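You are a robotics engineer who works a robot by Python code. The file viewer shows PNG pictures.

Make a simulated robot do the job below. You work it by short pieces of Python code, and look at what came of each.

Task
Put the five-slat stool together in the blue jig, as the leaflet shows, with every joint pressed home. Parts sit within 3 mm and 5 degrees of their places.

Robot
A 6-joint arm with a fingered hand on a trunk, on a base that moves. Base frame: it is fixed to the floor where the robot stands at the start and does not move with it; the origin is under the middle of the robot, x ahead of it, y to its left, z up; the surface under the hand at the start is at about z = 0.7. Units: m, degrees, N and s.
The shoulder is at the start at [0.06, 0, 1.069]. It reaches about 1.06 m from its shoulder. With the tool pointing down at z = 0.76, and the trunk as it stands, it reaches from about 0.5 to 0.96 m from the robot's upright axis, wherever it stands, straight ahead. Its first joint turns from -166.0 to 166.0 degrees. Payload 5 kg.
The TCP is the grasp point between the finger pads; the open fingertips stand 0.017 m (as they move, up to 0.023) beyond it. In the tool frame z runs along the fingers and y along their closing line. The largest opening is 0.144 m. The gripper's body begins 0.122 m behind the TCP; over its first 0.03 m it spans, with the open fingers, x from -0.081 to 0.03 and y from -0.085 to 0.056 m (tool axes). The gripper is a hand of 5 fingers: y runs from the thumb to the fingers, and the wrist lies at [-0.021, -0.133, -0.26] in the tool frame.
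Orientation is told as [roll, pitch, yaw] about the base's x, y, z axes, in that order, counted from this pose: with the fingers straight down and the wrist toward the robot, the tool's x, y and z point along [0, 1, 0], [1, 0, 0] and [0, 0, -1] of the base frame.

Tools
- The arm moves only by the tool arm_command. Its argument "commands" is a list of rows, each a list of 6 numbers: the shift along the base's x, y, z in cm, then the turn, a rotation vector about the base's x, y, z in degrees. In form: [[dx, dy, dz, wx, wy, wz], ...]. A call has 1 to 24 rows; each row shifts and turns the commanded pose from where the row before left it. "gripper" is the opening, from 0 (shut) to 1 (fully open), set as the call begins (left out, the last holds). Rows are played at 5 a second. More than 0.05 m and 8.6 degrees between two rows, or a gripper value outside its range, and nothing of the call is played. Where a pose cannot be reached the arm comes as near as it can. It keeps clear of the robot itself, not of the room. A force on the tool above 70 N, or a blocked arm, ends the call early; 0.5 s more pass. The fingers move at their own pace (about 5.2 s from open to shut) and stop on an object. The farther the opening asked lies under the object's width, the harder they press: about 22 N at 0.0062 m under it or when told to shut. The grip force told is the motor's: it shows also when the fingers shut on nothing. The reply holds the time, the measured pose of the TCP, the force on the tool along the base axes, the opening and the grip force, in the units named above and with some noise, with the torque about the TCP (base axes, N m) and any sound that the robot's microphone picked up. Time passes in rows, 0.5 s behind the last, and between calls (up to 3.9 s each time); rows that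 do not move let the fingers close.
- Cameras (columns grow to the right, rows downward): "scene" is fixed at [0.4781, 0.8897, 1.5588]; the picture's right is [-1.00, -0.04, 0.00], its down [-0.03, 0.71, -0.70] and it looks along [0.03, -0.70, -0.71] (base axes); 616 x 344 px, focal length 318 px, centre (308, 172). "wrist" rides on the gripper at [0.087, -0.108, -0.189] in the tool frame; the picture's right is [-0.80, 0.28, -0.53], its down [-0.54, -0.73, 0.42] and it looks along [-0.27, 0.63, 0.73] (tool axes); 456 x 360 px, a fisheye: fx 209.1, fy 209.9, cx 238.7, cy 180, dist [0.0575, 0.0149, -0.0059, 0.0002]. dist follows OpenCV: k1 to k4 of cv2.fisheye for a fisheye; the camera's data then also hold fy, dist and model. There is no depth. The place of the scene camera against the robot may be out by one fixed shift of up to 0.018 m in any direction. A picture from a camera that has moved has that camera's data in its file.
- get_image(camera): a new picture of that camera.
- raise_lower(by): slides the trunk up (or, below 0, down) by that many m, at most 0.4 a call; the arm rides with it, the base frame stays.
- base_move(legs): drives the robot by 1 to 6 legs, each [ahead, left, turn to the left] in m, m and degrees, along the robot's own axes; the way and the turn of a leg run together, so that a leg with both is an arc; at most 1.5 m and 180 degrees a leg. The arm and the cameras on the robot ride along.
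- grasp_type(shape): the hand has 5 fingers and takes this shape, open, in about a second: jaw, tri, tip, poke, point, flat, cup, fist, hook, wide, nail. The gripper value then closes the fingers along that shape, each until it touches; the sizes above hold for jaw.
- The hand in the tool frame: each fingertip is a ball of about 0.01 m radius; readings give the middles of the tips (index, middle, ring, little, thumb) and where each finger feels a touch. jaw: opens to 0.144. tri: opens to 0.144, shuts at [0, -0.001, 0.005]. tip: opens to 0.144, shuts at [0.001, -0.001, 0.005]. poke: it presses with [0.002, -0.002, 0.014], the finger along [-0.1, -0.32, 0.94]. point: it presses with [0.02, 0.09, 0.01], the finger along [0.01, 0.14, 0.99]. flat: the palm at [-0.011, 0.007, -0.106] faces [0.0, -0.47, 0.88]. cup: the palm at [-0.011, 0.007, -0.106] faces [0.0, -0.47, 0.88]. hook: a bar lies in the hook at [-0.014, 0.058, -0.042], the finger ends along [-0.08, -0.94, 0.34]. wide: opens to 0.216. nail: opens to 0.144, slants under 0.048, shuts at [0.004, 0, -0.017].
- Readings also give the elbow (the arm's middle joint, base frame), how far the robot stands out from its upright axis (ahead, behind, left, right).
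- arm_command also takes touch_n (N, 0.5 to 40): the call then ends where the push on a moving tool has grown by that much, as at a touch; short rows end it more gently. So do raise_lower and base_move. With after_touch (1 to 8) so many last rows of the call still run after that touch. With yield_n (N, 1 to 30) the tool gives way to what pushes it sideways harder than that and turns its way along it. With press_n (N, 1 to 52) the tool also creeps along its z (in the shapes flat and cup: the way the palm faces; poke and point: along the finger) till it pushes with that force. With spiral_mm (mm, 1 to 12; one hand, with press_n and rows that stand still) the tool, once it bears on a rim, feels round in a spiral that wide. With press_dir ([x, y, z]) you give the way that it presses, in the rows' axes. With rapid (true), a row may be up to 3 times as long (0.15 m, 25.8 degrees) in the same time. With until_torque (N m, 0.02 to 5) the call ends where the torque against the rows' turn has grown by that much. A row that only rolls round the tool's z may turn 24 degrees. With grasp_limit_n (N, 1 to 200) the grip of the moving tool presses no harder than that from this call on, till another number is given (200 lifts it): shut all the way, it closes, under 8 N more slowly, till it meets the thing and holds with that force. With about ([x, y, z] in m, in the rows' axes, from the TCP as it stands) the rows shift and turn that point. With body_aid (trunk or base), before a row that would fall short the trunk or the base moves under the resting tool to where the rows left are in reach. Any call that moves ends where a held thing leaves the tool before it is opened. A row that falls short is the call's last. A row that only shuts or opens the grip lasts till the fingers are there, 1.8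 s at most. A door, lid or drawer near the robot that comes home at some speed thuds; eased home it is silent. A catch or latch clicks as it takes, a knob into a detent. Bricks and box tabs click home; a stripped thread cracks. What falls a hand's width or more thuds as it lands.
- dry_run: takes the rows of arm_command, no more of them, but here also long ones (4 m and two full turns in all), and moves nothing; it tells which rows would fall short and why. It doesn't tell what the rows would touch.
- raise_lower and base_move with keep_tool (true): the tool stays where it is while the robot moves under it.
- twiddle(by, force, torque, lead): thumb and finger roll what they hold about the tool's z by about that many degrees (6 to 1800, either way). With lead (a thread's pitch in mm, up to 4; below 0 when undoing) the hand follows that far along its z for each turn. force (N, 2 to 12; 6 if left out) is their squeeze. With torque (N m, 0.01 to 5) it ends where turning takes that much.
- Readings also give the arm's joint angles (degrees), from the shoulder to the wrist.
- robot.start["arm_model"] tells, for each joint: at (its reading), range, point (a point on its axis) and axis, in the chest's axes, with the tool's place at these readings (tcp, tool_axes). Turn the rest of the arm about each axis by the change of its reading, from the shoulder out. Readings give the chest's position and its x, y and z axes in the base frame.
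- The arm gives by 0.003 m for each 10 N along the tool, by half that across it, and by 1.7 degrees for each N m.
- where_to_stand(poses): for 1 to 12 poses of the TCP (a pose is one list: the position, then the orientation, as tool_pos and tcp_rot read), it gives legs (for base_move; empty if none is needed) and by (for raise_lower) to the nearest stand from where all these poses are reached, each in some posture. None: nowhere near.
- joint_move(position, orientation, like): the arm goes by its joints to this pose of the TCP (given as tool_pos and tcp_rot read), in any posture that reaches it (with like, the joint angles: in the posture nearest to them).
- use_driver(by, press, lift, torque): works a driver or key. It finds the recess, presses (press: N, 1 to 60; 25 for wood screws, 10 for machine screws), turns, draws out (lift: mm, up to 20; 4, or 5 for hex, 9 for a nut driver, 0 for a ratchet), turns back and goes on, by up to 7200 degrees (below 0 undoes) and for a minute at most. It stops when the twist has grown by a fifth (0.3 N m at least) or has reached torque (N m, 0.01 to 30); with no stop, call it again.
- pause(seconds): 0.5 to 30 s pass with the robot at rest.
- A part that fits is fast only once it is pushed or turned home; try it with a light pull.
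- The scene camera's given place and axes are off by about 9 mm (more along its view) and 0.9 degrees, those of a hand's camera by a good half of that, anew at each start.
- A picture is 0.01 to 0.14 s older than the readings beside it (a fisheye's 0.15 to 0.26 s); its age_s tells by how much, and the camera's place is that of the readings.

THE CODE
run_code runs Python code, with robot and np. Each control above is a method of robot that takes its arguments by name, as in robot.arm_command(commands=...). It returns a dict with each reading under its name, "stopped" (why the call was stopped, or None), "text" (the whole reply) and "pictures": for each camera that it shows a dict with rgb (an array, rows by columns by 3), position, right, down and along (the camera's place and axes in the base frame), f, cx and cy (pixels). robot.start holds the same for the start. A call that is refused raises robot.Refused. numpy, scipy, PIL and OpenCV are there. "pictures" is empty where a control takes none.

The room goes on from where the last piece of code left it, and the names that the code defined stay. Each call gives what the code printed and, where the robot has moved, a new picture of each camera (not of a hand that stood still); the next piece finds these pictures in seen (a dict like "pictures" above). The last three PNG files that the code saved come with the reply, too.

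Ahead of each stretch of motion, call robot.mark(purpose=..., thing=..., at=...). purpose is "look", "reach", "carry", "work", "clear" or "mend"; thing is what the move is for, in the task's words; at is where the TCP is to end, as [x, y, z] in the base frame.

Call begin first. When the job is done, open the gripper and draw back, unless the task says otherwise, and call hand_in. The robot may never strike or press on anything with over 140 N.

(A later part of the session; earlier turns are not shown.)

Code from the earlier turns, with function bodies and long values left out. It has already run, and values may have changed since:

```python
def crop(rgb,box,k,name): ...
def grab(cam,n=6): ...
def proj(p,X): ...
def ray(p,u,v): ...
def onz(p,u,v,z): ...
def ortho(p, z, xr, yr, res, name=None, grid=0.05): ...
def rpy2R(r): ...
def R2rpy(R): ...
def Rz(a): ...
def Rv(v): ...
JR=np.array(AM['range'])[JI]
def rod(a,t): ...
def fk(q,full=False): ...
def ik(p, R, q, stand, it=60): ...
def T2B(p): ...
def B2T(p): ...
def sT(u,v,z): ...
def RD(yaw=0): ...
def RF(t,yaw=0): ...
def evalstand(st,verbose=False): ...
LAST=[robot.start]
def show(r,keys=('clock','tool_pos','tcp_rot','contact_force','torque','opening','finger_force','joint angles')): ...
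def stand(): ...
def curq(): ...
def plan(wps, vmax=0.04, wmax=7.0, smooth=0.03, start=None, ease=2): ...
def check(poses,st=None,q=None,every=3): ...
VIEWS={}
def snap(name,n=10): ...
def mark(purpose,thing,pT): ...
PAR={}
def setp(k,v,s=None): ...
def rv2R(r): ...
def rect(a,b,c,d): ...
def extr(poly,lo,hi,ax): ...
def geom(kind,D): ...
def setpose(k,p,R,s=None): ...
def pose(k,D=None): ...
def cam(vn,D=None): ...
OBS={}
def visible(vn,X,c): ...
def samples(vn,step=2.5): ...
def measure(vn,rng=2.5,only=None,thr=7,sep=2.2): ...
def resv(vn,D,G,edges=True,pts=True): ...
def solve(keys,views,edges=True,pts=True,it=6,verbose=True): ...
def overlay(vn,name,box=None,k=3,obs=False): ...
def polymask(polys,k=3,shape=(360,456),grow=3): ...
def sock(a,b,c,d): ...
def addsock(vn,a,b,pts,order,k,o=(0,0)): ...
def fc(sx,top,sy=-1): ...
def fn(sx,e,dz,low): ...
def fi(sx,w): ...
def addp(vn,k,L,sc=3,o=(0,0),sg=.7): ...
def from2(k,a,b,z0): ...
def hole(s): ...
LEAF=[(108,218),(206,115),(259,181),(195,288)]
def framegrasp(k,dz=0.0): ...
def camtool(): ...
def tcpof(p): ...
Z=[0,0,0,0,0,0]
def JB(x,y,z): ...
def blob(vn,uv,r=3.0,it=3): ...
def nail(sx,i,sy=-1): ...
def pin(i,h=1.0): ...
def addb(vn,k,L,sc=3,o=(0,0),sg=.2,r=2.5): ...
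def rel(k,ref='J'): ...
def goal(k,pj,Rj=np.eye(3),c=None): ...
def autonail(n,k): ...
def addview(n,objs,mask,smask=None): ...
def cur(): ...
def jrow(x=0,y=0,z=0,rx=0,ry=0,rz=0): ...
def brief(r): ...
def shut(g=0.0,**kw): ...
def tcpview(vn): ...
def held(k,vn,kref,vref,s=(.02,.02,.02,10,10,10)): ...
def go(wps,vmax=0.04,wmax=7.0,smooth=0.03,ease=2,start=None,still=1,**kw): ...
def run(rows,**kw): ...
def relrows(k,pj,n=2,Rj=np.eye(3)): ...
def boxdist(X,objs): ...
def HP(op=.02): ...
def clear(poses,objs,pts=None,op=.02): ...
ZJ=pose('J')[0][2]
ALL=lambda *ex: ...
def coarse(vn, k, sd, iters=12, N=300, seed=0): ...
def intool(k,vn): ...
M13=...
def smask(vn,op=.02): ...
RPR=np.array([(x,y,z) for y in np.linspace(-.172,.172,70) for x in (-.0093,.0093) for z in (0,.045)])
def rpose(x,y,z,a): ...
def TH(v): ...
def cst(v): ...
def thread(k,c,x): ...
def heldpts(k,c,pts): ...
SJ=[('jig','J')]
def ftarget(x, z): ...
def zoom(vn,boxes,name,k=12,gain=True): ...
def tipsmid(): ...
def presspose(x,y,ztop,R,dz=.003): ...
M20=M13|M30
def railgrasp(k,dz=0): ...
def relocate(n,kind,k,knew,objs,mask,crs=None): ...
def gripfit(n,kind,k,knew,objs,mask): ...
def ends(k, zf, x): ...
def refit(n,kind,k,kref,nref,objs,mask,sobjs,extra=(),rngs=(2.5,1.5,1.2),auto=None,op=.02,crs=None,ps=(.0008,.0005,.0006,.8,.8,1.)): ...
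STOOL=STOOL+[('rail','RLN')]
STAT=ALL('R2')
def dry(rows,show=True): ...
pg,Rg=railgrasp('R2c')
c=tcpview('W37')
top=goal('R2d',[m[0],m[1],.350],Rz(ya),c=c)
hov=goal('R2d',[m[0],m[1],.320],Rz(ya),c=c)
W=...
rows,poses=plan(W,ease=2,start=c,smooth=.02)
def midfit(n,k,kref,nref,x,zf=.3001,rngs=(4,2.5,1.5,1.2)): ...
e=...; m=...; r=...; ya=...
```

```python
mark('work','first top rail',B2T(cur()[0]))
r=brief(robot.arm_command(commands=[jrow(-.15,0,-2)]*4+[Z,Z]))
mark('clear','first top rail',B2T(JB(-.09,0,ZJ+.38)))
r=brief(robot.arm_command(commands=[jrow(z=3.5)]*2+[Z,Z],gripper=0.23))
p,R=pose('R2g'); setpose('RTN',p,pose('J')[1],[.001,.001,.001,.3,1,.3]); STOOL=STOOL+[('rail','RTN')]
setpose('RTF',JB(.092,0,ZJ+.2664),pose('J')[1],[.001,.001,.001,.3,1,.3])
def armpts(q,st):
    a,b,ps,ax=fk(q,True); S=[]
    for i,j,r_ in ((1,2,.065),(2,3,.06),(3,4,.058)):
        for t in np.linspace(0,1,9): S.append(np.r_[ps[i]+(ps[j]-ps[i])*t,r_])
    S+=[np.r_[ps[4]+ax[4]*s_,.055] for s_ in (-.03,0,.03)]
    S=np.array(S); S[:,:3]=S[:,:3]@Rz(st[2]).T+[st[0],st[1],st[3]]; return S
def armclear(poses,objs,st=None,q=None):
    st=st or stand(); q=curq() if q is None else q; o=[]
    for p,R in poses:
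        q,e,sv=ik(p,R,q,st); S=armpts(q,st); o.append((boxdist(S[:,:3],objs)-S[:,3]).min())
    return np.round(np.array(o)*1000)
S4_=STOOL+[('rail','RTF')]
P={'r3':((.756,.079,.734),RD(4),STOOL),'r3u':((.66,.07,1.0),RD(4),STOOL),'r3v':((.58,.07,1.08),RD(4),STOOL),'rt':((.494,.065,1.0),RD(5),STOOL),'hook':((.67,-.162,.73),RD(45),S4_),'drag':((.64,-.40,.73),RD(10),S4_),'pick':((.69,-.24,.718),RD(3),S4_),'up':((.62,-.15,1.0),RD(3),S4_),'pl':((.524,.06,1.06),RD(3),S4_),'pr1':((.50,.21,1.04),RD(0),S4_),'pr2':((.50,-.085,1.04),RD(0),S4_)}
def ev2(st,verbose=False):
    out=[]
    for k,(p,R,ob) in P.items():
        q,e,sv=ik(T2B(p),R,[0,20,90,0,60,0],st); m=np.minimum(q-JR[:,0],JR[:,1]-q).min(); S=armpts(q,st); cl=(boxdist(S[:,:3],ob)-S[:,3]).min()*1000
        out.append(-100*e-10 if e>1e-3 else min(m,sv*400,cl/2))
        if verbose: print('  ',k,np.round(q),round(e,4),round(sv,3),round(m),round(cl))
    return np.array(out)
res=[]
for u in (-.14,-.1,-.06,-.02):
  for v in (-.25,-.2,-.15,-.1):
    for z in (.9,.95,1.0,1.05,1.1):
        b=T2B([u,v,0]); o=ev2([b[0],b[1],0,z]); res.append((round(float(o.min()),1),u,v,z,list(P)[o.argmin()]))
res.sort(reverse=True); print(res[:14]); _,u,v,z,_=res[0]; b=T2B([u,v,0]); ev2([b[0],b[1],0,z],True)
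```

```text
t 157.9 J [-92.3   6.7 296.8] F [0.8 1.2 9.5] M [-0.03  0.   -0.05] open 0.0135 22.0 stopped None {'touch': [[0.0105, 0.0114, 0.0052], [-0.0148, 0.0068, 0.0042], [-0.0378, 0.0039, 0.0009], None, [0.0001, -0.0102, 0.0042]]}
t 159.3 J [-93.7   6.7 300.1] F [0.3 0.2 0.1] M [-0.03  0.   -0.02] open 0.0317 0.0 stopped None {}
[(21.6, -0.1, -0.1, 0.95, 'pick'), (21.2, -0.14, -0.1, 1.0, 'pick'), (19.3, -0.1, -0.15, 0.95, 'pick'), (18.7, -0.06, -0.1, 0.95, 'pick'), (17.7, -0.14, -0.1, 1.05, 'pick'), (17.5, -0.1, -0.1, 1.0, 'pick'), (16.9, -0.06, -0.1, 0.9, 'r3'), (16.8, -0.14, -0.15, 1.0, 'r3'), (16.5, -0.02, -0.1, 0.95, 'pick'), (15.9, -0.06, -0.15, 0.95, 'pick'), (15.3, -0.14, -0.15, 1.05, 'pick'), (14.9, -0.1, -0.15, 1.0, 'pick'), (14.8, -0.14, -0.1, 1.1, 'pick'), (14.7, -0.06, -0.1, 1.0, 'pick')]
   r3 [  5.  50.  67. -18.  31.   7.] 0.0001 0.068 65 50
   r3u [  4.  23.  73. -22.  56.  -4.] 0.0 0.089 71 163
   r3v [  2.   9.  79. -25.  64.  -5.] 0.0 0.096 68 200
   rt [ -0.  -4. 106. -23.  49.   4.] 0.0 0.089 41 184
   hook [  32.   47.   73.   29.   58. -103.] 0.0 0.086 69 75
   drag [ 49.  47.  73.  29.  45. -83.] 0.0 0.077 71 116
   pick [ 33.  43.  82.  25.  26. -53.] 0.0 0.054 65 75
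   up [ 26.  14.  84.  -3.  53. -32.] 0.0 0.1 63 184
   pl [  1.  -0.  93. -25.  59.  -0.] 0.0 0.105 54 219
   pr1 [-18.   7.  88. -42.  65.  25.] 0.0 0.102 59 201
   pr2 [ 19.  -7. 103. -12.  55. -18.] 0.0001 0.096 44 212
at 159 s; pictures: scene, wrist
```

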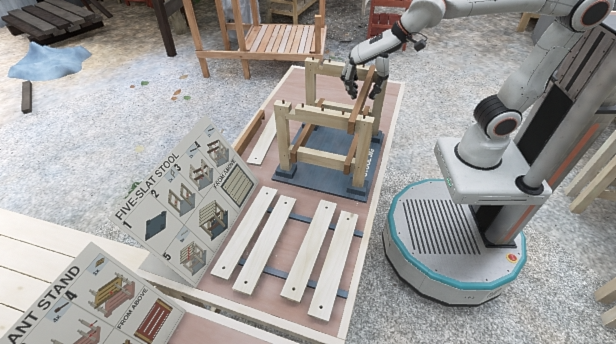

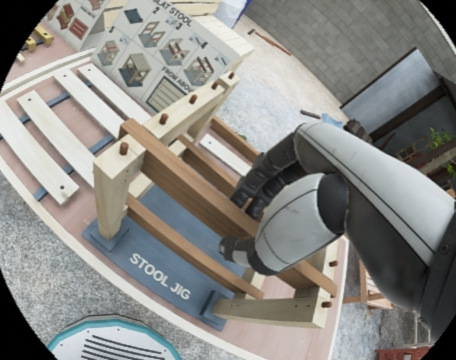

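```python
b=T2B([-.11,-.09,0]); P['direct']=((.687,.027,.718),RD(4),S4_); ev2([b[0],b[1],0,.97],True)
r=brief(robot.raise_lower(by=0.07))
pg,Rg=railgrasp('R3'); Rg=Rz(-4.5)@Rg
mark('reach','second top rail',B2T(pg))
bx,by,bh=LAST[0]['robot x, y, heading']
r=brief(robot.base_move(legs=[[float(b[0]-bx),float(b[1]-by),0]])); print(r['robot x, y, heading'],r['chest position'])
W=[(T2B([.60,.075,1.06]),Rg),(pg+T2B([-.02,0,.2]),Rg),(pg+[0,0,.09],Rg),(pg+[0,0,.045],Rg)]
rows,poses=plan(W+[(pg,Rg)],ease=1); print(dry(rows)); check(poses); print(clear(poses,STOOL,op=.033)[0],armclear(poses,STOOL),sep='\n')
c=cam('S1'); print([np.round(B2T(onz(c,*uv,.702)),3) for uv in LEAF[2:]]); 
def tri(obs):
    A=np.zeros((3,3));bb=np.zeros(3)
    for vn,uv in obs:
        c=cam(vn); d=ray(c,*uv); M=np.eye(3)-np.outer(d,d); A+=M; bb+=M@c['position']
    return np.linalg.solve(A,bb)
print('leaflet top right',B2T(tri([('S1',LEAF[1]),('W35',(521/3,108/3))])))
```

```text
r3 [  6.  53.  65. -17.  30.   6.] 0.0 0.066 63 52
   r3u [  5.  24.  74. -20.  53.  -4.] 0.0 0.089 72 177
   r3v [  3.  10.  81. -23.  61.  -5.] 0.0 0.097 66 213
   rt [  2.  -3. 107. -21.  46.   3.] 0.0 0.085 40 184
   hook [  33.   51.   70.   29.   58. -104.] 0.0 0.083 67 75
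   drag [ 49.  51.  69.  29.  45. -83.] 0.0 0.074 67 119
   pick [ 34.  46.  79.  27.  26. -55.] 0.0 0.053 68 75
   up [ 27.  17.  84.  -2.  51. -33.] 0.0 0.098 63 184
   pl [  2.   1.  95. -23.  56.  -1.] 0.0 0.102 52 230
   pr1 [-16.   7.  91. -40.  61.  25.] 0.0 0.102 56 200
   pr2 [ 20.  -5. 104. -10.  51. -20.] 0.0 0.092 43 212
   direct [  9.  42.  86. -11.  17.   5.] 0.0 0.038 61 -49
t 160.7 J [-92.9   6.3 368.7] F [ 0.4 -0.2  0.3] M [ 0.04 -0.02  0.02] open 0.0317 0.1 stopped None {}
t 162.1 J [-12.3  15.1 368.4] F [-0.3 -0.7  0.2] M [ 0.   -0.01  0.  ] open 0.0318 0.0 stopped None {}
[-0.1307, -0.0607, -0.0] [-0.1297, -0.0592, 0.9677]
True
0 [0.41  0.076 1.07 ] [ -4. -17. 111. -26.  58.   2.] 0.0 0.091 3
3 [0.53  0.075 1.064] [  0.   2.  93. -25.  57.   2.] 0.0 0.103 7
6 [0.636 0.076 1.027] [  3.  20.  76. -25.  57.   1.] 0.0 0.091 5
9 [0.723 0.079 0.945] [  4.  37.  62. -23.  53.   1.] 0.0 0.076 6
12 [0.754 0.079 0.833] [  5.  46.  62. -21.  41.   6.] 0.0 0.076 4
15 [0.756 0.079 0.734] [  5.  53.  65. -22.  31.  13.] 0.0 0.065 2
[ 71. 104. 102. 102. 109. 112. 114. 113. 120. 109.  90.  71.  65.  67.  67.  67.]
[236. 236. 234. 226. 216. 202. 187. 171. 151. 129. 113. 101.  88.  77.  63.  57.]
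[array([0.624, 0.264, 0.702]), array([0.633, 0.687, 0.702])]
leaflet top right [0.77029644 0.26397934 0.96499356]
at 162 s; pictures: scene, wrist
```

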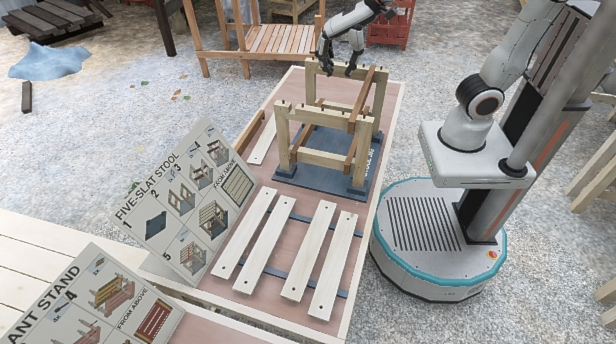

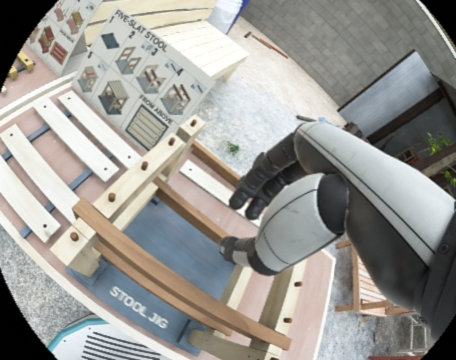

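```python
r=go(W,ease=1,still=3)
STAT=ALL('R3'); relocate('41','rail','R3','R3b',STAT+STOOL,M20); overlay('W41','a.png'); crop(VIEWS['S41']['rgb'],(200,20,420,215),5,'b.png')
```

```text
t 166.6 J [353.8  25.7  76.9] F [-0.1  0.  -0.1] M [-0.01  0.03 -0.02] open 0.0318 0.0 stopped None {}
cost 19.9 n 512
R3b T [0.7565 0.0745 0.7017] eul [0.02 0.04 0.95] sd [0.22 0.3  0.48 0.1  0.1  0.08]
nW41 [ 0.0016 -0.      0.0003  0.1952  0.184  -0.0937] sd [0.0003 0.0002 0.0004 0.0805 0.1788 0.039 ]
moved [0.4 0.3 0.2]
at 167 s; pictures: scene, wrist, a.png, b.png
```

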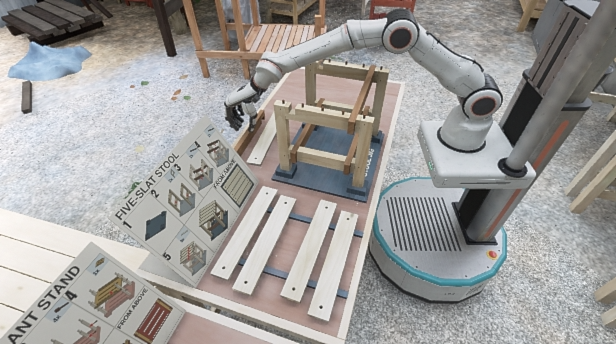

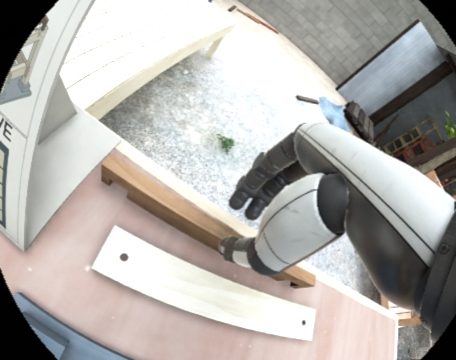

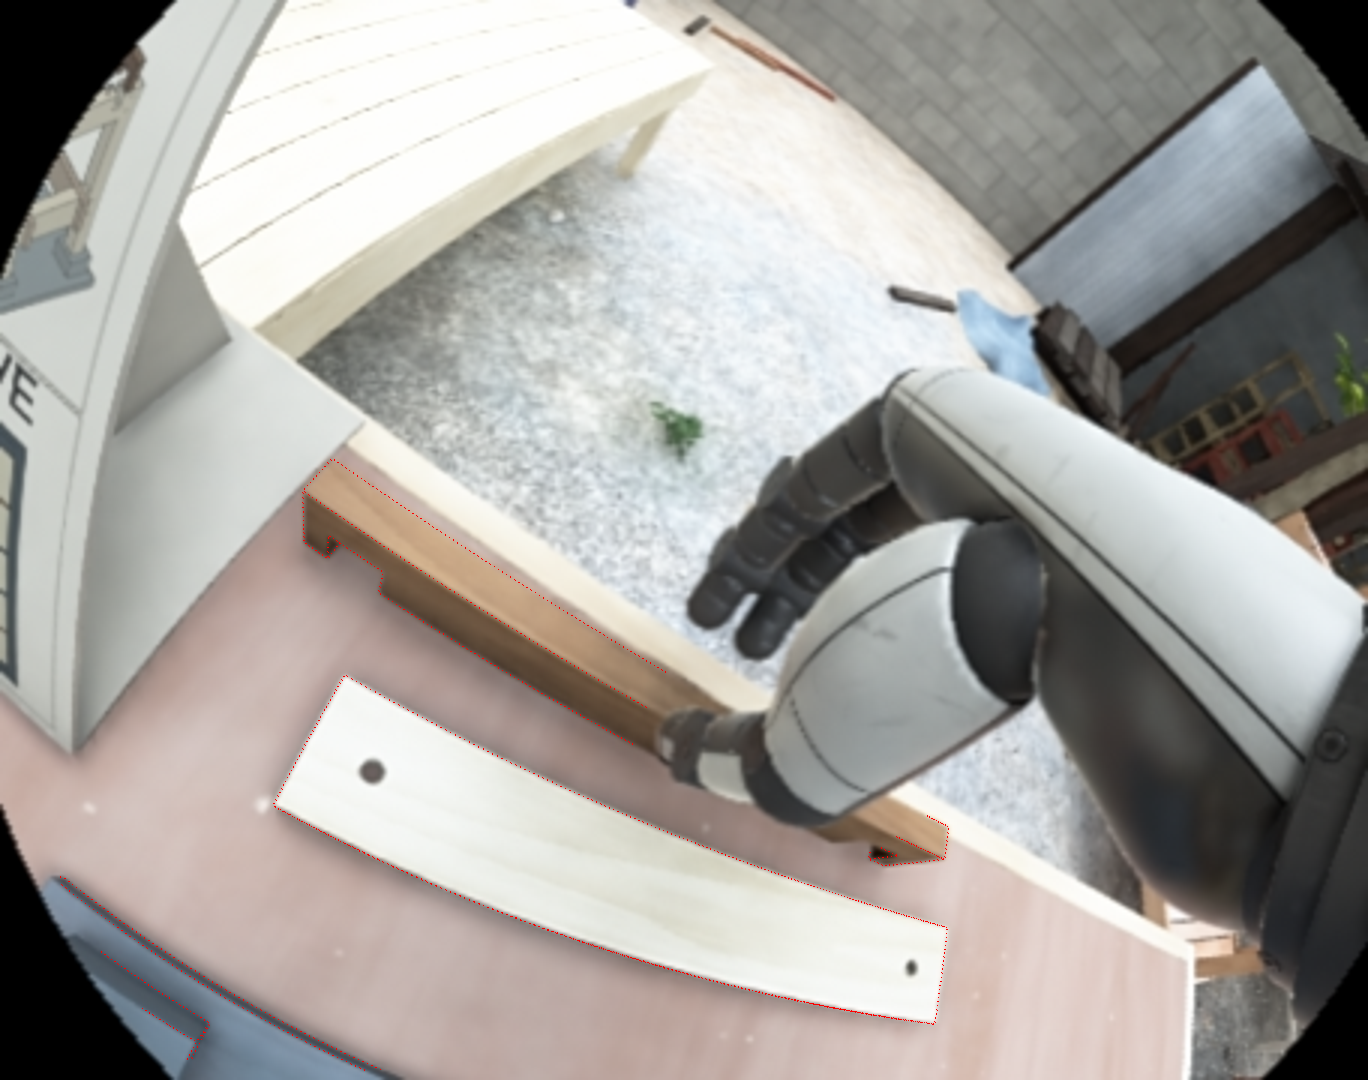

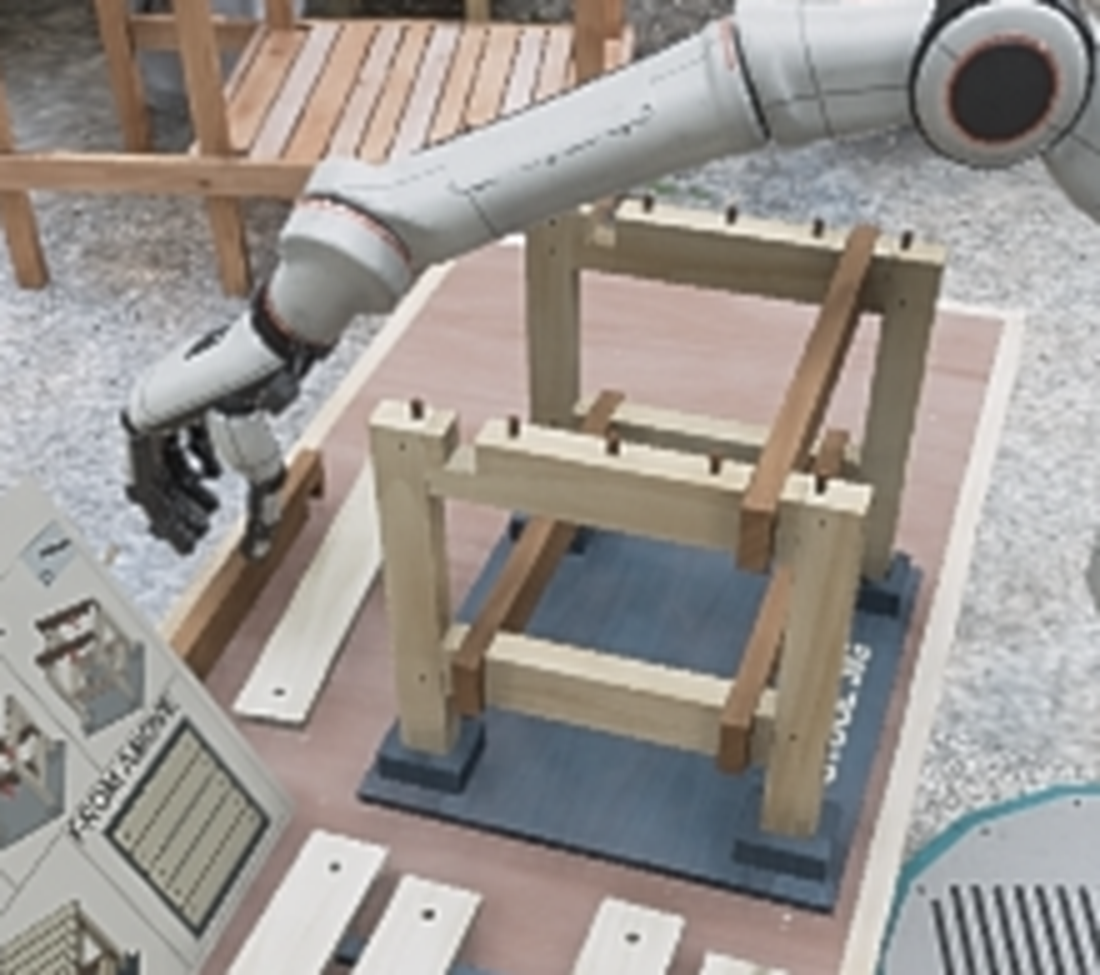

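```python
pg,Rg=railgrasp('R3b'); Rg=Rz(-4.5)@Rg
r=go([(pg,Rg)],vmax=.015,ease=1,start=tcpview('W41'),still=0)
r=shut()
gripfit('42','rail','R3b','R3c',STAT+STOOL,M13)
c=tcpview('W42'); m,ya,d=ftarget(.0916,.29); top=goal('R3c',[m[0]+.005,m[1],.350],Rz(ya+.5),c=c); hov=goal('R3c',[m[0],m[1],.320],Rz(ya+.5),c=c)
W=[(c[0]+T2B([-.003,-.01,.06]),c[1]),(T2B([.70,.055,.93]),c[1]),(T2B([.61,.06,1.085]),top[1]),top,hov]
rows,poses=plan(W,ease=2,start=c,smooth=.02); ok=dry(rows); print(len(rows),ok); check(poses); cl=clear(poses,STOOL+STAT,heldpts('R3c',c,RPR)); print(*cl,armclear(poses,STOOL),sep='\n')
overlay('W42','a.png')
```

```text
t 167.8 J [350.3  25.5  33.7] F [-0.4 -0.4 -0. ] M [-0.    0.01  0.02] open 0.0318 0.1 stopped None {}
t 169.5 J [350.3  25.7  33.3] F [ 0.1 -0.1  0.6] M [0.01 0.01 0.08] open 0.0135 22.3 stopped None {'touch': [[0.0082, 0.0087, 0.0052], [-0.0158, 0.0082, 0.0061], [-0.0377, 0.0068, 0.0005], None, [-0.0007, -0.0106, 0.0046]]}
[[0.0077, 0.0167, 0.0047], [-0.0161, 0.016, 0.0057], [-0.0388, 0.0156, 0.0001], [-0.0601, 0.0134, -0.0175], [0.0009, -0.0179, 0.0038]]
coarse R3c [-2.5  0.3 -0.9 -0.4 -0.  -2.2] 0.79
cost 26.6 n 574
R3c T [0.7548 0.0747 0.7021] eul [ 0.09 -0.03 -1.11] sd [0.28 0.31 0.48 0.21 0.24 0.14]
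nW42 [ 0.0013 -0.0001  0.0005  0.1591  0.0267 -0.0633] sd [0.0001 0.0001 0.0003 0.0598 0.1149 0.0355]
in tool (array([  0.7,  -3.8, -33.7]), array([ 0.36,  0.05, -2.17]))
16 True
0 [0.753 0.077 0.748] [  5.  51.  66. -22.  31.  13.] 0.0 0.066 1
3 [0.733 0.064 0.844] [  6.  41.  70. -21.  39.   6.] 0.0 0.08 4
6 [0.69  0.056 0.948] [  6.  29.  74. -21.  48.   1.] 0.0 0.088 4
9 [0.633 0.059 1.045] [  4.  18.  75. -24.  59.  -2.] 0.0 0.091 4
12 [0.543 0.062 1.086] [  2.   4.  88. -27.  61.  -0.] 0.0 0.104 7
15 [0.494 0.063 1.056] [ -0.  -4. 101. -27.  56.   5.] 0.0 0.099 2
[ 26.  48.  61.  53.  61.  82. 105. 122. 130. 125. 127. 117. 107. 101.  92.  85.]
[ 18.  31.  63.  97. 132. 145. 128. 109.  90.  71.  59.  43.  26.  23.  16.   9.]
[ 61.  66.  75.  90. 111. 134. 156. 169. 180. 190. 199. 211. 222. 231. 232. 232.]
at 169 s; pictures: scene, wrist, a.png
```

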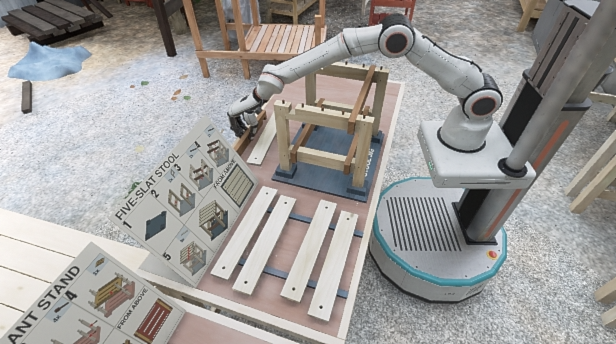

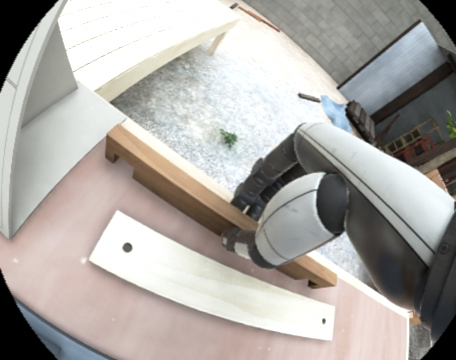

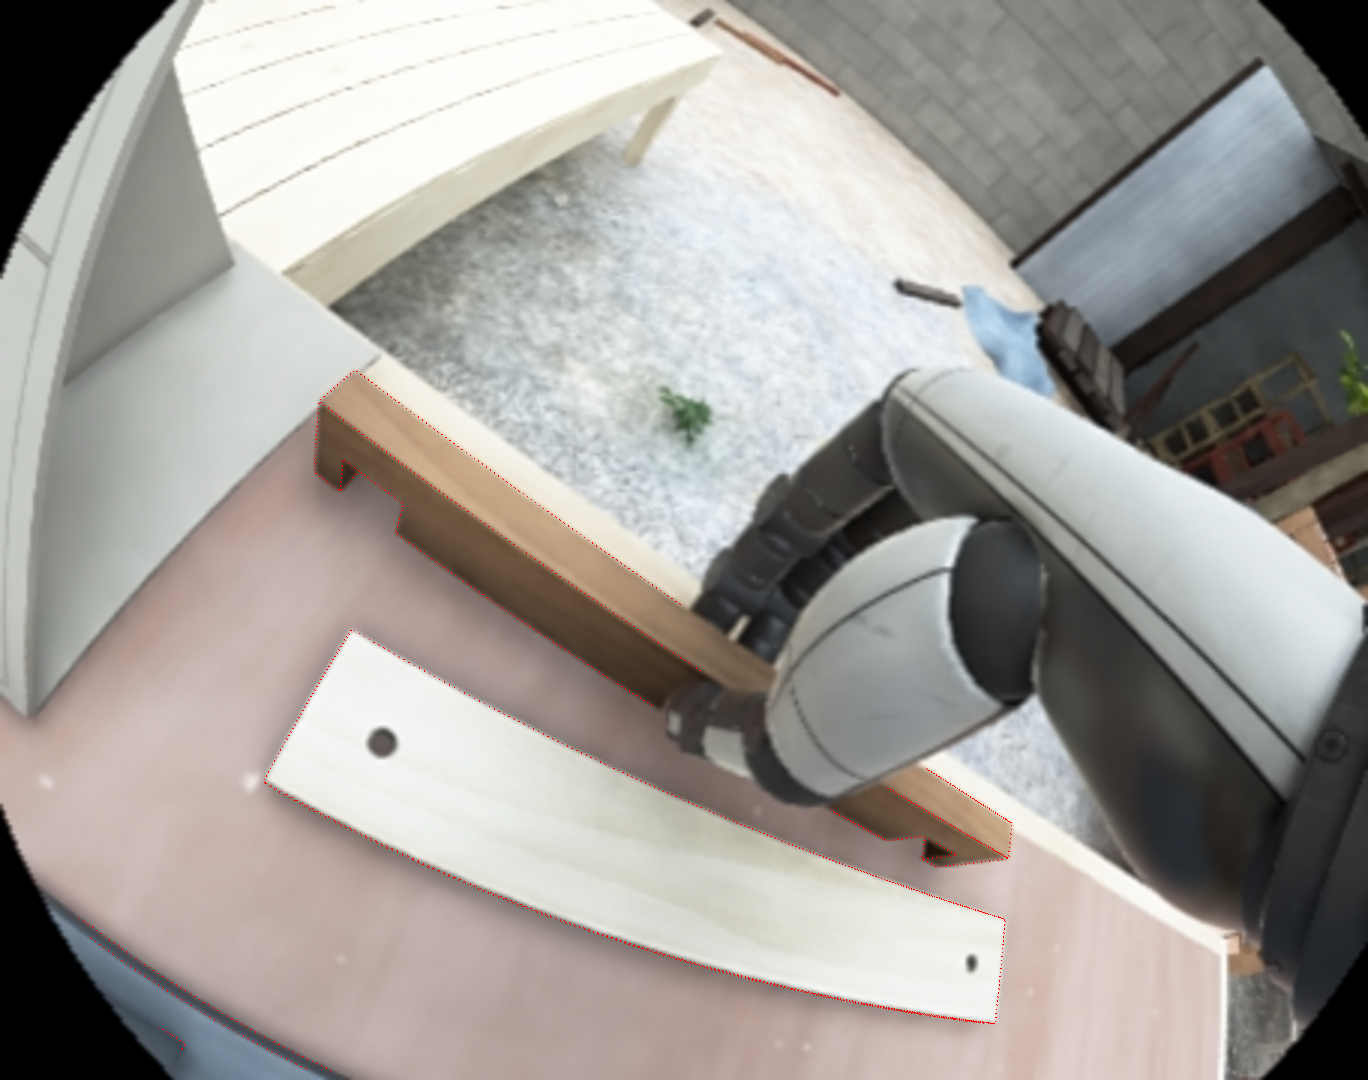

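```python
mark('carry','second top rail',B2T(hov[0]-[0,0,.054]))
r=run(rows+[Z]*4)
e=midfit('43','R3d','R3c','42',.0916)
assert np.abs(e[:,:2]).max()<6 and e[:,2].min()>2
m,ya,d=ftarget(.0916,.29)
r=brief(robot.arm_command(commands=relrows('R3d',[m[0],m[1],.315],2,Rz(ya))+[jrow(z=-4.7)]*5+[Z,Z],touch_n=4))
e=midfit('44','R3e','R3d','43',.0916)
if not r['stopped'] and np.abs(e[:,:2]).max()<2.5:
    m,ya,d=ftarget(.0916,.29); z=rel('R3e')[0][2]
    r=brief(robot.arm_command(commands=relrows('R3e',[m[0],m[1],z-.001],1,Rz(ya))+[jrow(z=-2)]*2+[jrow(z=-4)]*6,touch_n=5))
    e=midfit('45','R3f','R3e','44',.0916)
    overlay('W45','a.png')
```

```text
t 173.6 J [ 91.6   2.1 352. ] F [-0.4 -0.  -1.7] M [0.06 0.01 0.  ] open 0.013 21.8 stopped None {'touch': [[0.0093, 0.0102, 0.0058], [-0.0153, 0.0083, 0.0048], [-0.0376, 0.0057, 0.0001], None, [0.0002, -0.0103, 0.0036]]}
cost 189.1 n 2243
R3d T [0.4942 0.0559 1.0206] eul [-0.09  0.56 -3.64] sd [0.23 0.31 0.33 0.16 0.2  0.11]
nW43 [-0.     -0.0001 -0.0002  0.1144 -0.0861 -0.1184] sd [0.0001 0.0003 0.0002 0.0614 0.0304 0.0241]
FA T [0.4052 0.2065 0.7126] eul [ 0.2   0.07 -1.28] sd [0.25 0.3  0.17 0.07 0.05 0.06]
FB T [ 0.3993 -0.0839  0.7128] eul [-0.06 -0.01 -1.11] sd [0.3  0.4  0.19 0.09 0.05 0.13]
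rel R3d [ 92.   -2.9 318.4] [-0.09  0.56 -2.43]
rel FA [ -0.2 145.7  10.3] [ 0.2   0.06 -0.07]
rel FB [  -0.  -144.7   10.6] [-0.06 -0.01  0.1 ]
in tool (array([  0.5,  -4. , -33.6]), array([ 0.27,  0.65, -4.77]))
ends [array([ 6.4, -2.3,  7.9]), array([-5.7, -3.9,  7.9])]
Traceback (most recent call last):
  File "code78", line 5, in <module>
    assert np.abs(e[:,:2]).max()<6 and e[:,2].min()>2
           ^^^^^^^^^^^^^^^^^^^^^^^^^^^^^^^^^^^^^^^^^^
AssertionError
at 174 s; pictures: scene, wrist
```

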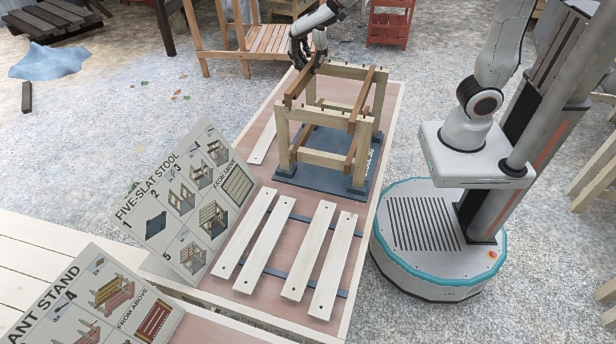

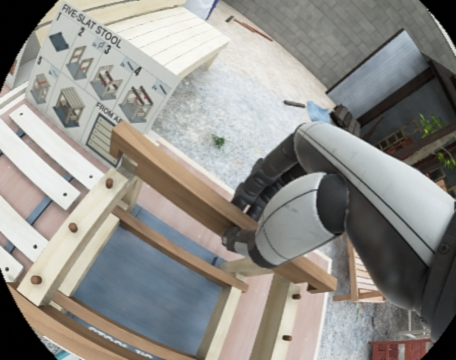

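```python
overlay('W43','a.png')
```

```text
at 174 s; pictures: a.png
```

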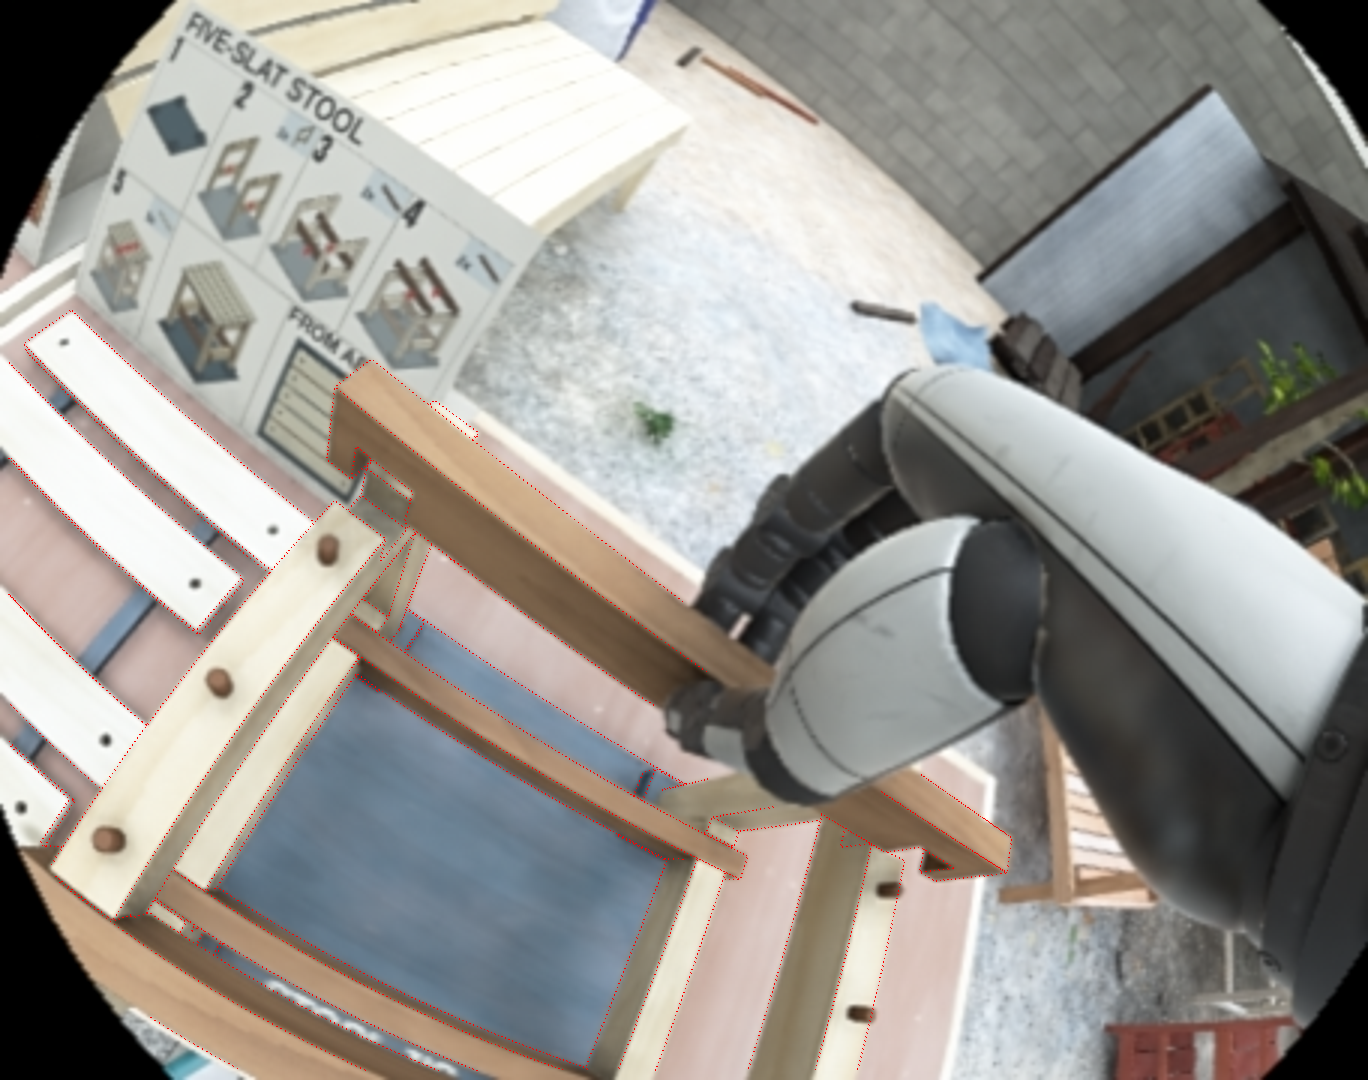

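```python
m,ya,d=ftarget(.0916,.29)
r=brief(robot.arm_command(commands=relrows('R3d',[m[0],m[1],.315],3,Rz(ya))+[jrow(z=-4.7)]*5+[Z,Z],touch_n=4))
e=midfit('44','R3e','R3d','43',.0916)
if not r['stopped'] and np.abs(e[:,:2]).max()<2.5:
    m,ya,d=ftarget(.0916,.29); z=rel('R3e')[0][2]
    r=brief(robot.arm_command(commands=relrows('R3e',[m[0],m[1],z-.001],1,Rz(ya))+[jrow(z=-2)]*2+[jrow(z=-4)]*6,touch_n=5))
    e=midfit('45','R3f','R3e','44',.0916)
    overlay('W45','a.png')
```

```text
t 175.8 J [ 90.2   7.7 335. ] F [ 1.7 -0.3 -2. ] M [-0.06 -0.07 -0.05] open 0.0132 21.6 stopped stopped in row 8: the force on the tool changed by as much as was asked; the commanded pose now lies on the row's line, as far along as the tool got {'touch': [[0.009, 0.0108, 0.0062], [-0.0152, 0.008, 0.0046], [-0.0382, 0.0063, 0.0002], None, [-0.0003, -0.0107, 0.0041]], 'stopped in row 8': "the force on the tool changed by as much as was asked; the commanded pose now lies on the row's line, as far along as the tool got"}
cost 186.1 n 2177
R3e T [0.4936 0.0607 1.0015] eul [ 1.27 -0.38 -1.18] sd [0.25 0.32 0.37 0.19 0.19 0.13]
nW44 [-0.0004 -0.0005 -0.0017  0.2115  0.0483 -0.1477] sd [0.0001 0.0003 0.0002 0.061  0.0302 0.0251]
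FA T [0.4054 0.2064 0.7126] eul [ 0.13  0.04 -1.29] sd [0.25 0.29 0.16 0.07 0.05 0.05]
FB T [ 0.3993 -0.084   0.7128] eul [-0.08 -0.01 -1.09] sd [0.3  0.39 0.19 0.09 0.05 0.13]
rel R3e [ 91.3   1.8 299.3] [ 1.27 -0.38  0.03]
rel FA [ -0.  145.7  10.3] [ 0.13  0.04 -0.08]
rel FB [   0.1 -144.8   10.6] [-0.08 -0.01  0.13]
in tool (array([  0.7,  -3.6, -33.6]), array([ 1.63,  0.08, -4.67]))
ends [array([-0.6,  2.2, -7.9]), array([ -0.2,   0.8, -14.7])]
at 176 s; pictures: scene, wrist
```

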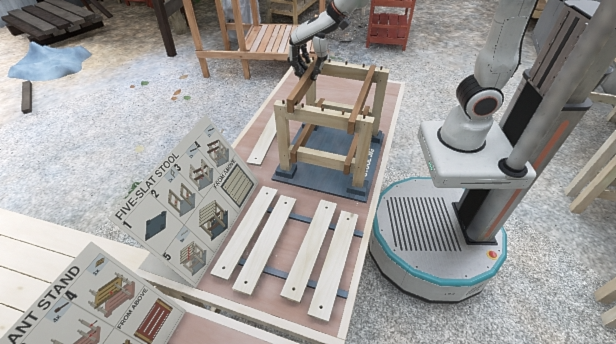

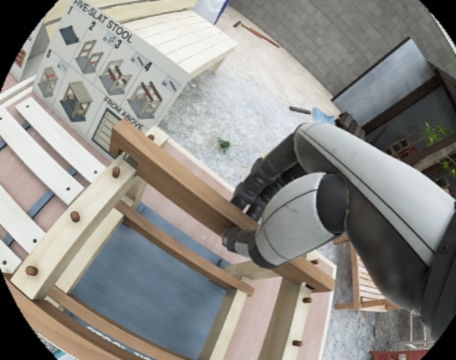

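```python
m,ya,d=ftarget(.0916,.29)
r=brief(robot.arm_command(commands=relrows('R3e',[m[0],m[1],.2915],3,Rz(ya))+[Z,Z,Z],touch_n=4))
e=midfit('45','R3f','R3e','44',.0916)
if not r['stopped'] and np.abs(e[:,:2]).max()<2.5:
    m,ya,d=ftarget(.0916,.29); z=rel('R3f')[0][2]
    r=brief(robot.arm_command(commands=relrows('R3f',[m[0],m[1],z-.001],1,Rz(ya))+[jrow(z=-2)]*2+[jrow(z=-4)]*6,touch_n=5))
    e=midfit('46','R3g','R3f','45',.0916)
    overlay('W46','a.png')
```

```text
t 177.1 J [ 91.2   7.5 327.5] F [ 0.3 -0.2 -1.7] M [ 0.01 -0.01  0.04] open 0.0132 22.0 stopped None {'touch': [[0.0093, 0.0099, 0.0051], [-0.0152, 0.008, 0.0059], [-0.0379, 0.0065, -0.0001], None, [0.0004, -0.0096, 0.0037]]}
cost 176.7 n 2184
R3f T [0.4938 0.0599 0.995 ] eul [ 1.04  0.43 -0.86] sd [0.24 0.31 0.35 0.17 0.19 0.12]
nW45 [-0.0001 -0.0007 -0.0008  0.1128  0.0213 -0.1649] sd [0.0001 0.0003 0.0002 0.0563 0.0301 0.0239]
FA T [0.4053 0.2066 0.7125] eul [ 0.19  0.06 -1.28] sd [0.25 0.28 0.16 0.06 0.05 0.05]
FB T [ 0.3993 -0.0839  0.7128] eul [-0.05 -0.01 -1.09] sd [0.31 0.38 0.19 0.09 0.05 0.13]
rel R3f [ 91.5   1.1 292.8] [1.04 0.43 0.35]
rel FA [ -0.2 145.8  10.3] [ 0.19  0.06 -0.07]
rel FB [   0.  -144.7   10.6] [-0.05 -0.01  0.12]
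in tool (array([  0.4,  -3.3, -33.7]), array([ 2.4 ,  0.6 , -4.26]))
ends [array([ -1.1,   1.7, -14.9]), array([  0.8,   0.1, -20.6])]
t 179.8 J [ 90.5   6.  299. ] F [ 1.2 -2.5 -0.2] M [ 0.01  0.   -0.02] open 0.0121 21.9 stopped stopped in row 9: the force on the tool changed by as much as was asked; the commanded pose now lies on the row's line, as far along as the tool got {'touch': [[0.0096, 0.0101, 0.0061], [-0.016, 0.0076, 0.0054], [-0.0384, 0.0051, -0.0002], None, [-0.001, -0.0098, 0.005]], 'stopped in row 9': "the force on the tool changed by as much as was asked; the commanded pose now lies on the row's line, as far along as the tool got"}
cost 192.5 n 2144
R3g T [0.4944 0.0595 0.9671] eul [ 0.02 -0.85 -1.2 ] sd [0.25 0.31 0.37 0.19 0.19 0.13]
nW46 [ 0.0004 -0.0016  0.0006  0.003  -0.0395 -0.1426] sd [0.0001 0.0003 0.0002 0.0628 0.0328 0.0266]
FA T [0.4052 0.2065 0.7125] eul [ 0.08  0.04 -1.3 ] sd [0.25 0.29 0.16 0.07 0.05 0.04]
FB T [ 0.3994 -0.0841  0.7128] eul [-0.27 -0.07 -0.98] sd [0.32 0.39 0.19 0.09 0.05 0.13]
rel R3g [ 92.1   0.7 264.8] [ 0.02 -0.85  0.01]
rel FA [ -0.2 145.7  10.3] [ 0.08  0.04 -0.09]
rel FB [   0.1 -144.9   10.6] [-0.27 -0.07  0.23]
in tool (array([  0.9,  -3.6, -34. ]), array([ 2.34, -0.36, -4.57]))
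ends [array([  0.5,   0.8, -45.4]), array([  0.8,  -1.5, -46. ])]
at 180 s; pictures: scene, wrist, a.png
```

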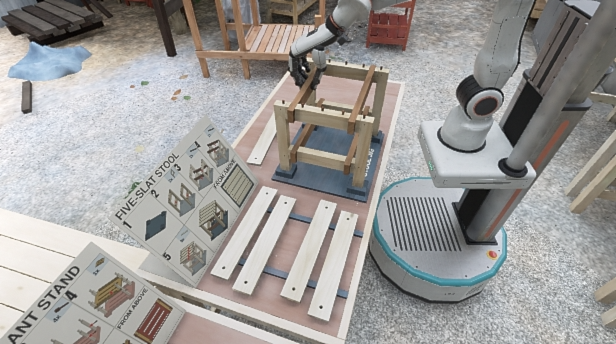

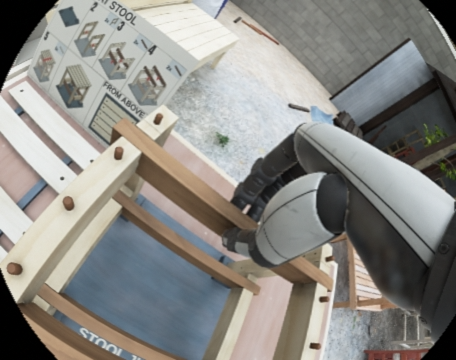

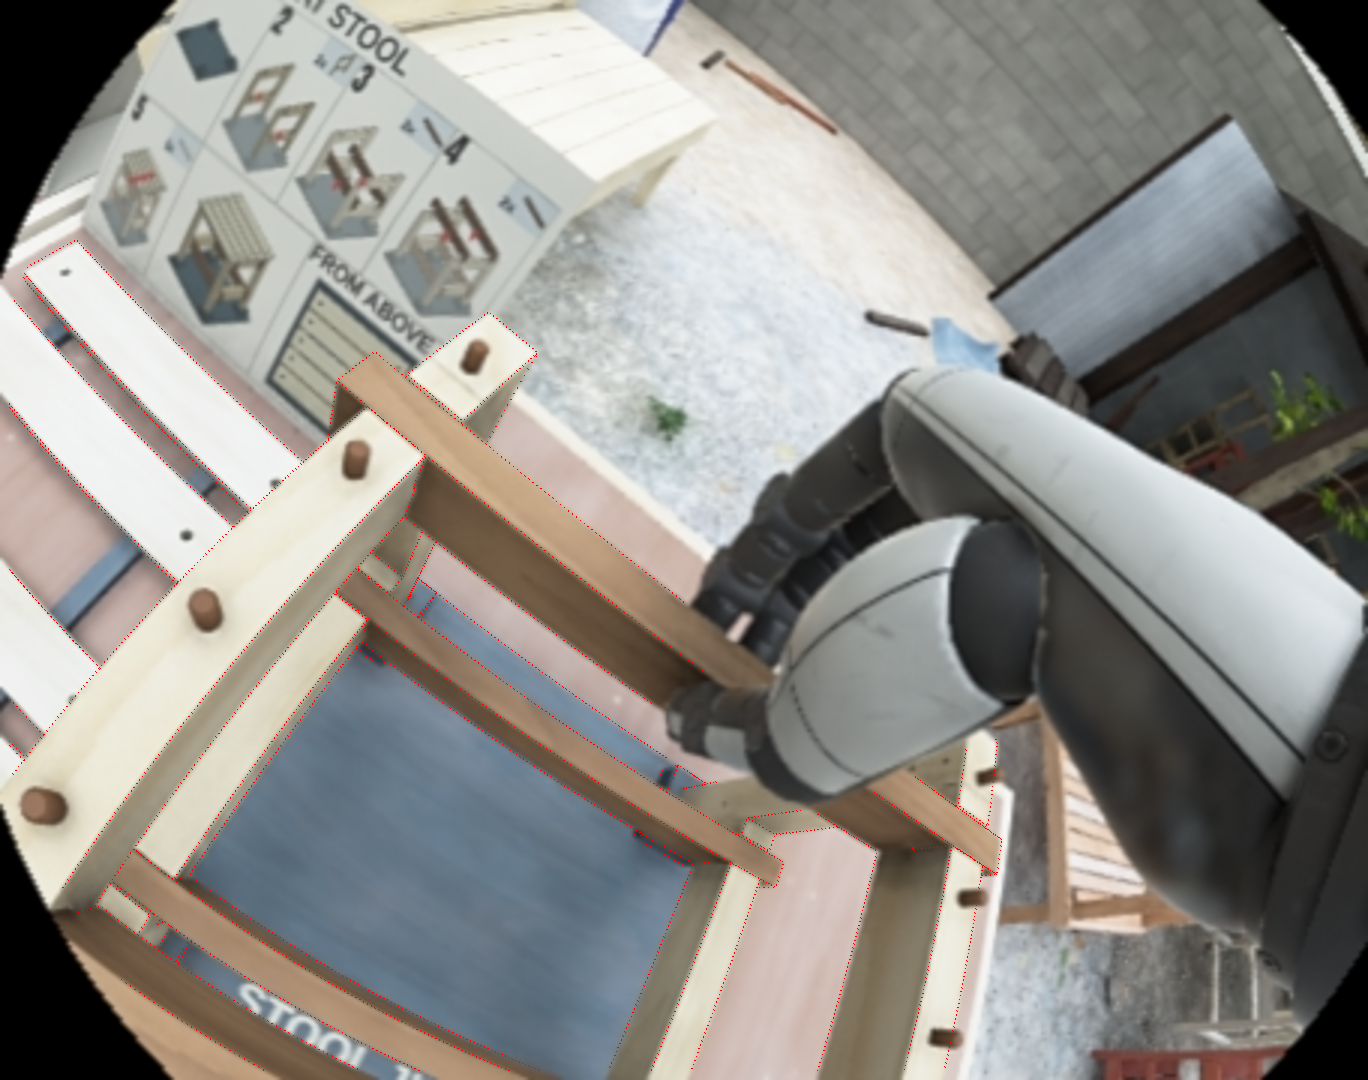

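```python
mark('work','second top rail',B2T(cur()[0]))
r=brief(robot.arm_command(commands=[jrow(-.1,0,-2.1)]*4+[Z,Z]))
mark('clear','second top rail',B2T(JB(.09,0,ZJ+.38)))
r=brief(robot.arm_command(commands=[jrow(z=3.5)]*2+[Z,Z],gripper=0.23))
STOOL=STOOL+[('rail','RTF')]
addb('W41','L4',[(hole(1),(372,771)),(hole(-1),(911,967))],r=6); addb('W42','L4',[(hole(1),(382,742)),(hole(-1),(971,963))],r=6.5)
p,R=pose('L4'); h=p+R@np.array(hole(-1)(PAR)); print(B2T(h))
Rh=RD(60)@Rv([0,-6,0])@Rv([5,0,0])
tip=np.array([.0115,.046,.0175]); print([np.round((Rh@np.array(f))[2],4) for f in ([.009,.046,.006],[-.015,.046,.006],[0,-.048,.005])])
ph=h-Rh@tip
p0,Rc=cur()
W=[(p0+[0,0,.06],Rc),(T2B([.60,-.06,1.07]),RD(20)),(T2B([.665,-.19,1.0]),RD(42)),(ph+[0,0,.13],Rh),(ph+[0,0,.02],Rh)]
rows,poses=plan(W+[(ph,Rh),(ph+T2B([-.01,-.26,0]),Rh)],ease=1); print(len(rows),dry(rows)); check(poses); print(clear(poses,STOOL,op=.07)[0],armclear(poses,STOOL),sep='\n')
```

```text
t 181.1 J [ 90.9   6.4 298.4] F [ 0.3 -1.4 13. ] M [-0.02  0.06 -0.02] open 0.0124 22.1 stopped None {'touch': [[0.0094, 0.0093, 0.0041], [-0.0158, 0.0071, 0.0054], [-0.0386, 0.0061, -0.0006], None, [-0.0011, -0.0101, 0.0037]]}
t 182.4 J [ 88.6   6.2 297.8] F [ 0.  -0.1  0. ] M [0.03 0.02 0.01] open 0.0314 0.1 stopped None {}
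[ 0.69629274 -0.12252682  0.71335468]
[np.float64(-0.0109), np.float64(-0.0084), np.float64(-0.0008)]
would fall short: row 23, 24 (row 23: the arm is stretched; short by 0.035 m and 0.0 degrees; no clear posture reaches the last pose from here; it does with the base 0.071 m ahead and -0.071 to the left; it does with the tool turned by [-22.0, -20.0, 2.0] degrees about the base axes; with body_aid the robot looks for a place from which the rows are in reach)
fingertips at the last pose, as now bent (base frame): [[0.545, -0.57, 0.727], [0.561, -0.589, 0.73], [0.578, -0.604, 0.738], [0.594, -0.616, 0.758], [0.511, -0.614, 0.733]]
24 False
0 [0.491 0.065 1.02 ] [ -1.  -4. 105. -28.  50.   7.] 0.0 0.092 4
3 [0.543 0.005 1.065] [ 11.   3.  92. -11.  56. -23.] 0.0001 0.105 13
6 [ 0.613 -0.087  1.056] [ 25.  18.  74.   4.  68. -59.] 0.0001 0.092 12
9 [ 0.66  -0.179  1.002] [ 34.  37.  53.   8.  85. -89.] 0.0001 0.067 9
12 [ 0.679 -0.17   0.892] [  32.   45.   54.    9.   81. -106.] 0.0 0.068 5
15 [ 0.682 -0.165  0.773] [  31.   51.   61.   16.   69. -112.] 0.0 0.076 4
18 [ 0.679 -0.247  0.736] [  37.   58.   53.   15.   73. -119.] 0.0 0.067 5
21 [ 0.674 -0.366  0.736] [  46.   76.   20.    4.   95. -125.] 0.0001 0.015 18
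22 [ 0.673 -0.406  0.736] [  48.   76.   20.    4.   95. -127.] 0.0141 0.007 3
23 [ 0.672 -0.425  0.736] [  50.   76.   20.    4.   96. -128.] 0.0221 0.007 1
[ 21.  38.  36.  36.  45.  35.  35.  53.  88. 124. 130. 110.  83.  65.  61.  62.  73. 106. 142. 175. 205. 237. 272. 289.]
[200. 233. 231. 225. 217. 204. 191. 175. 155. 131. 117. 108.  97.  87.  80.  71.  63.  61.  61.  61.  64.  71.  82.  88.]
at 182 s; pictures: scene, wrist
```

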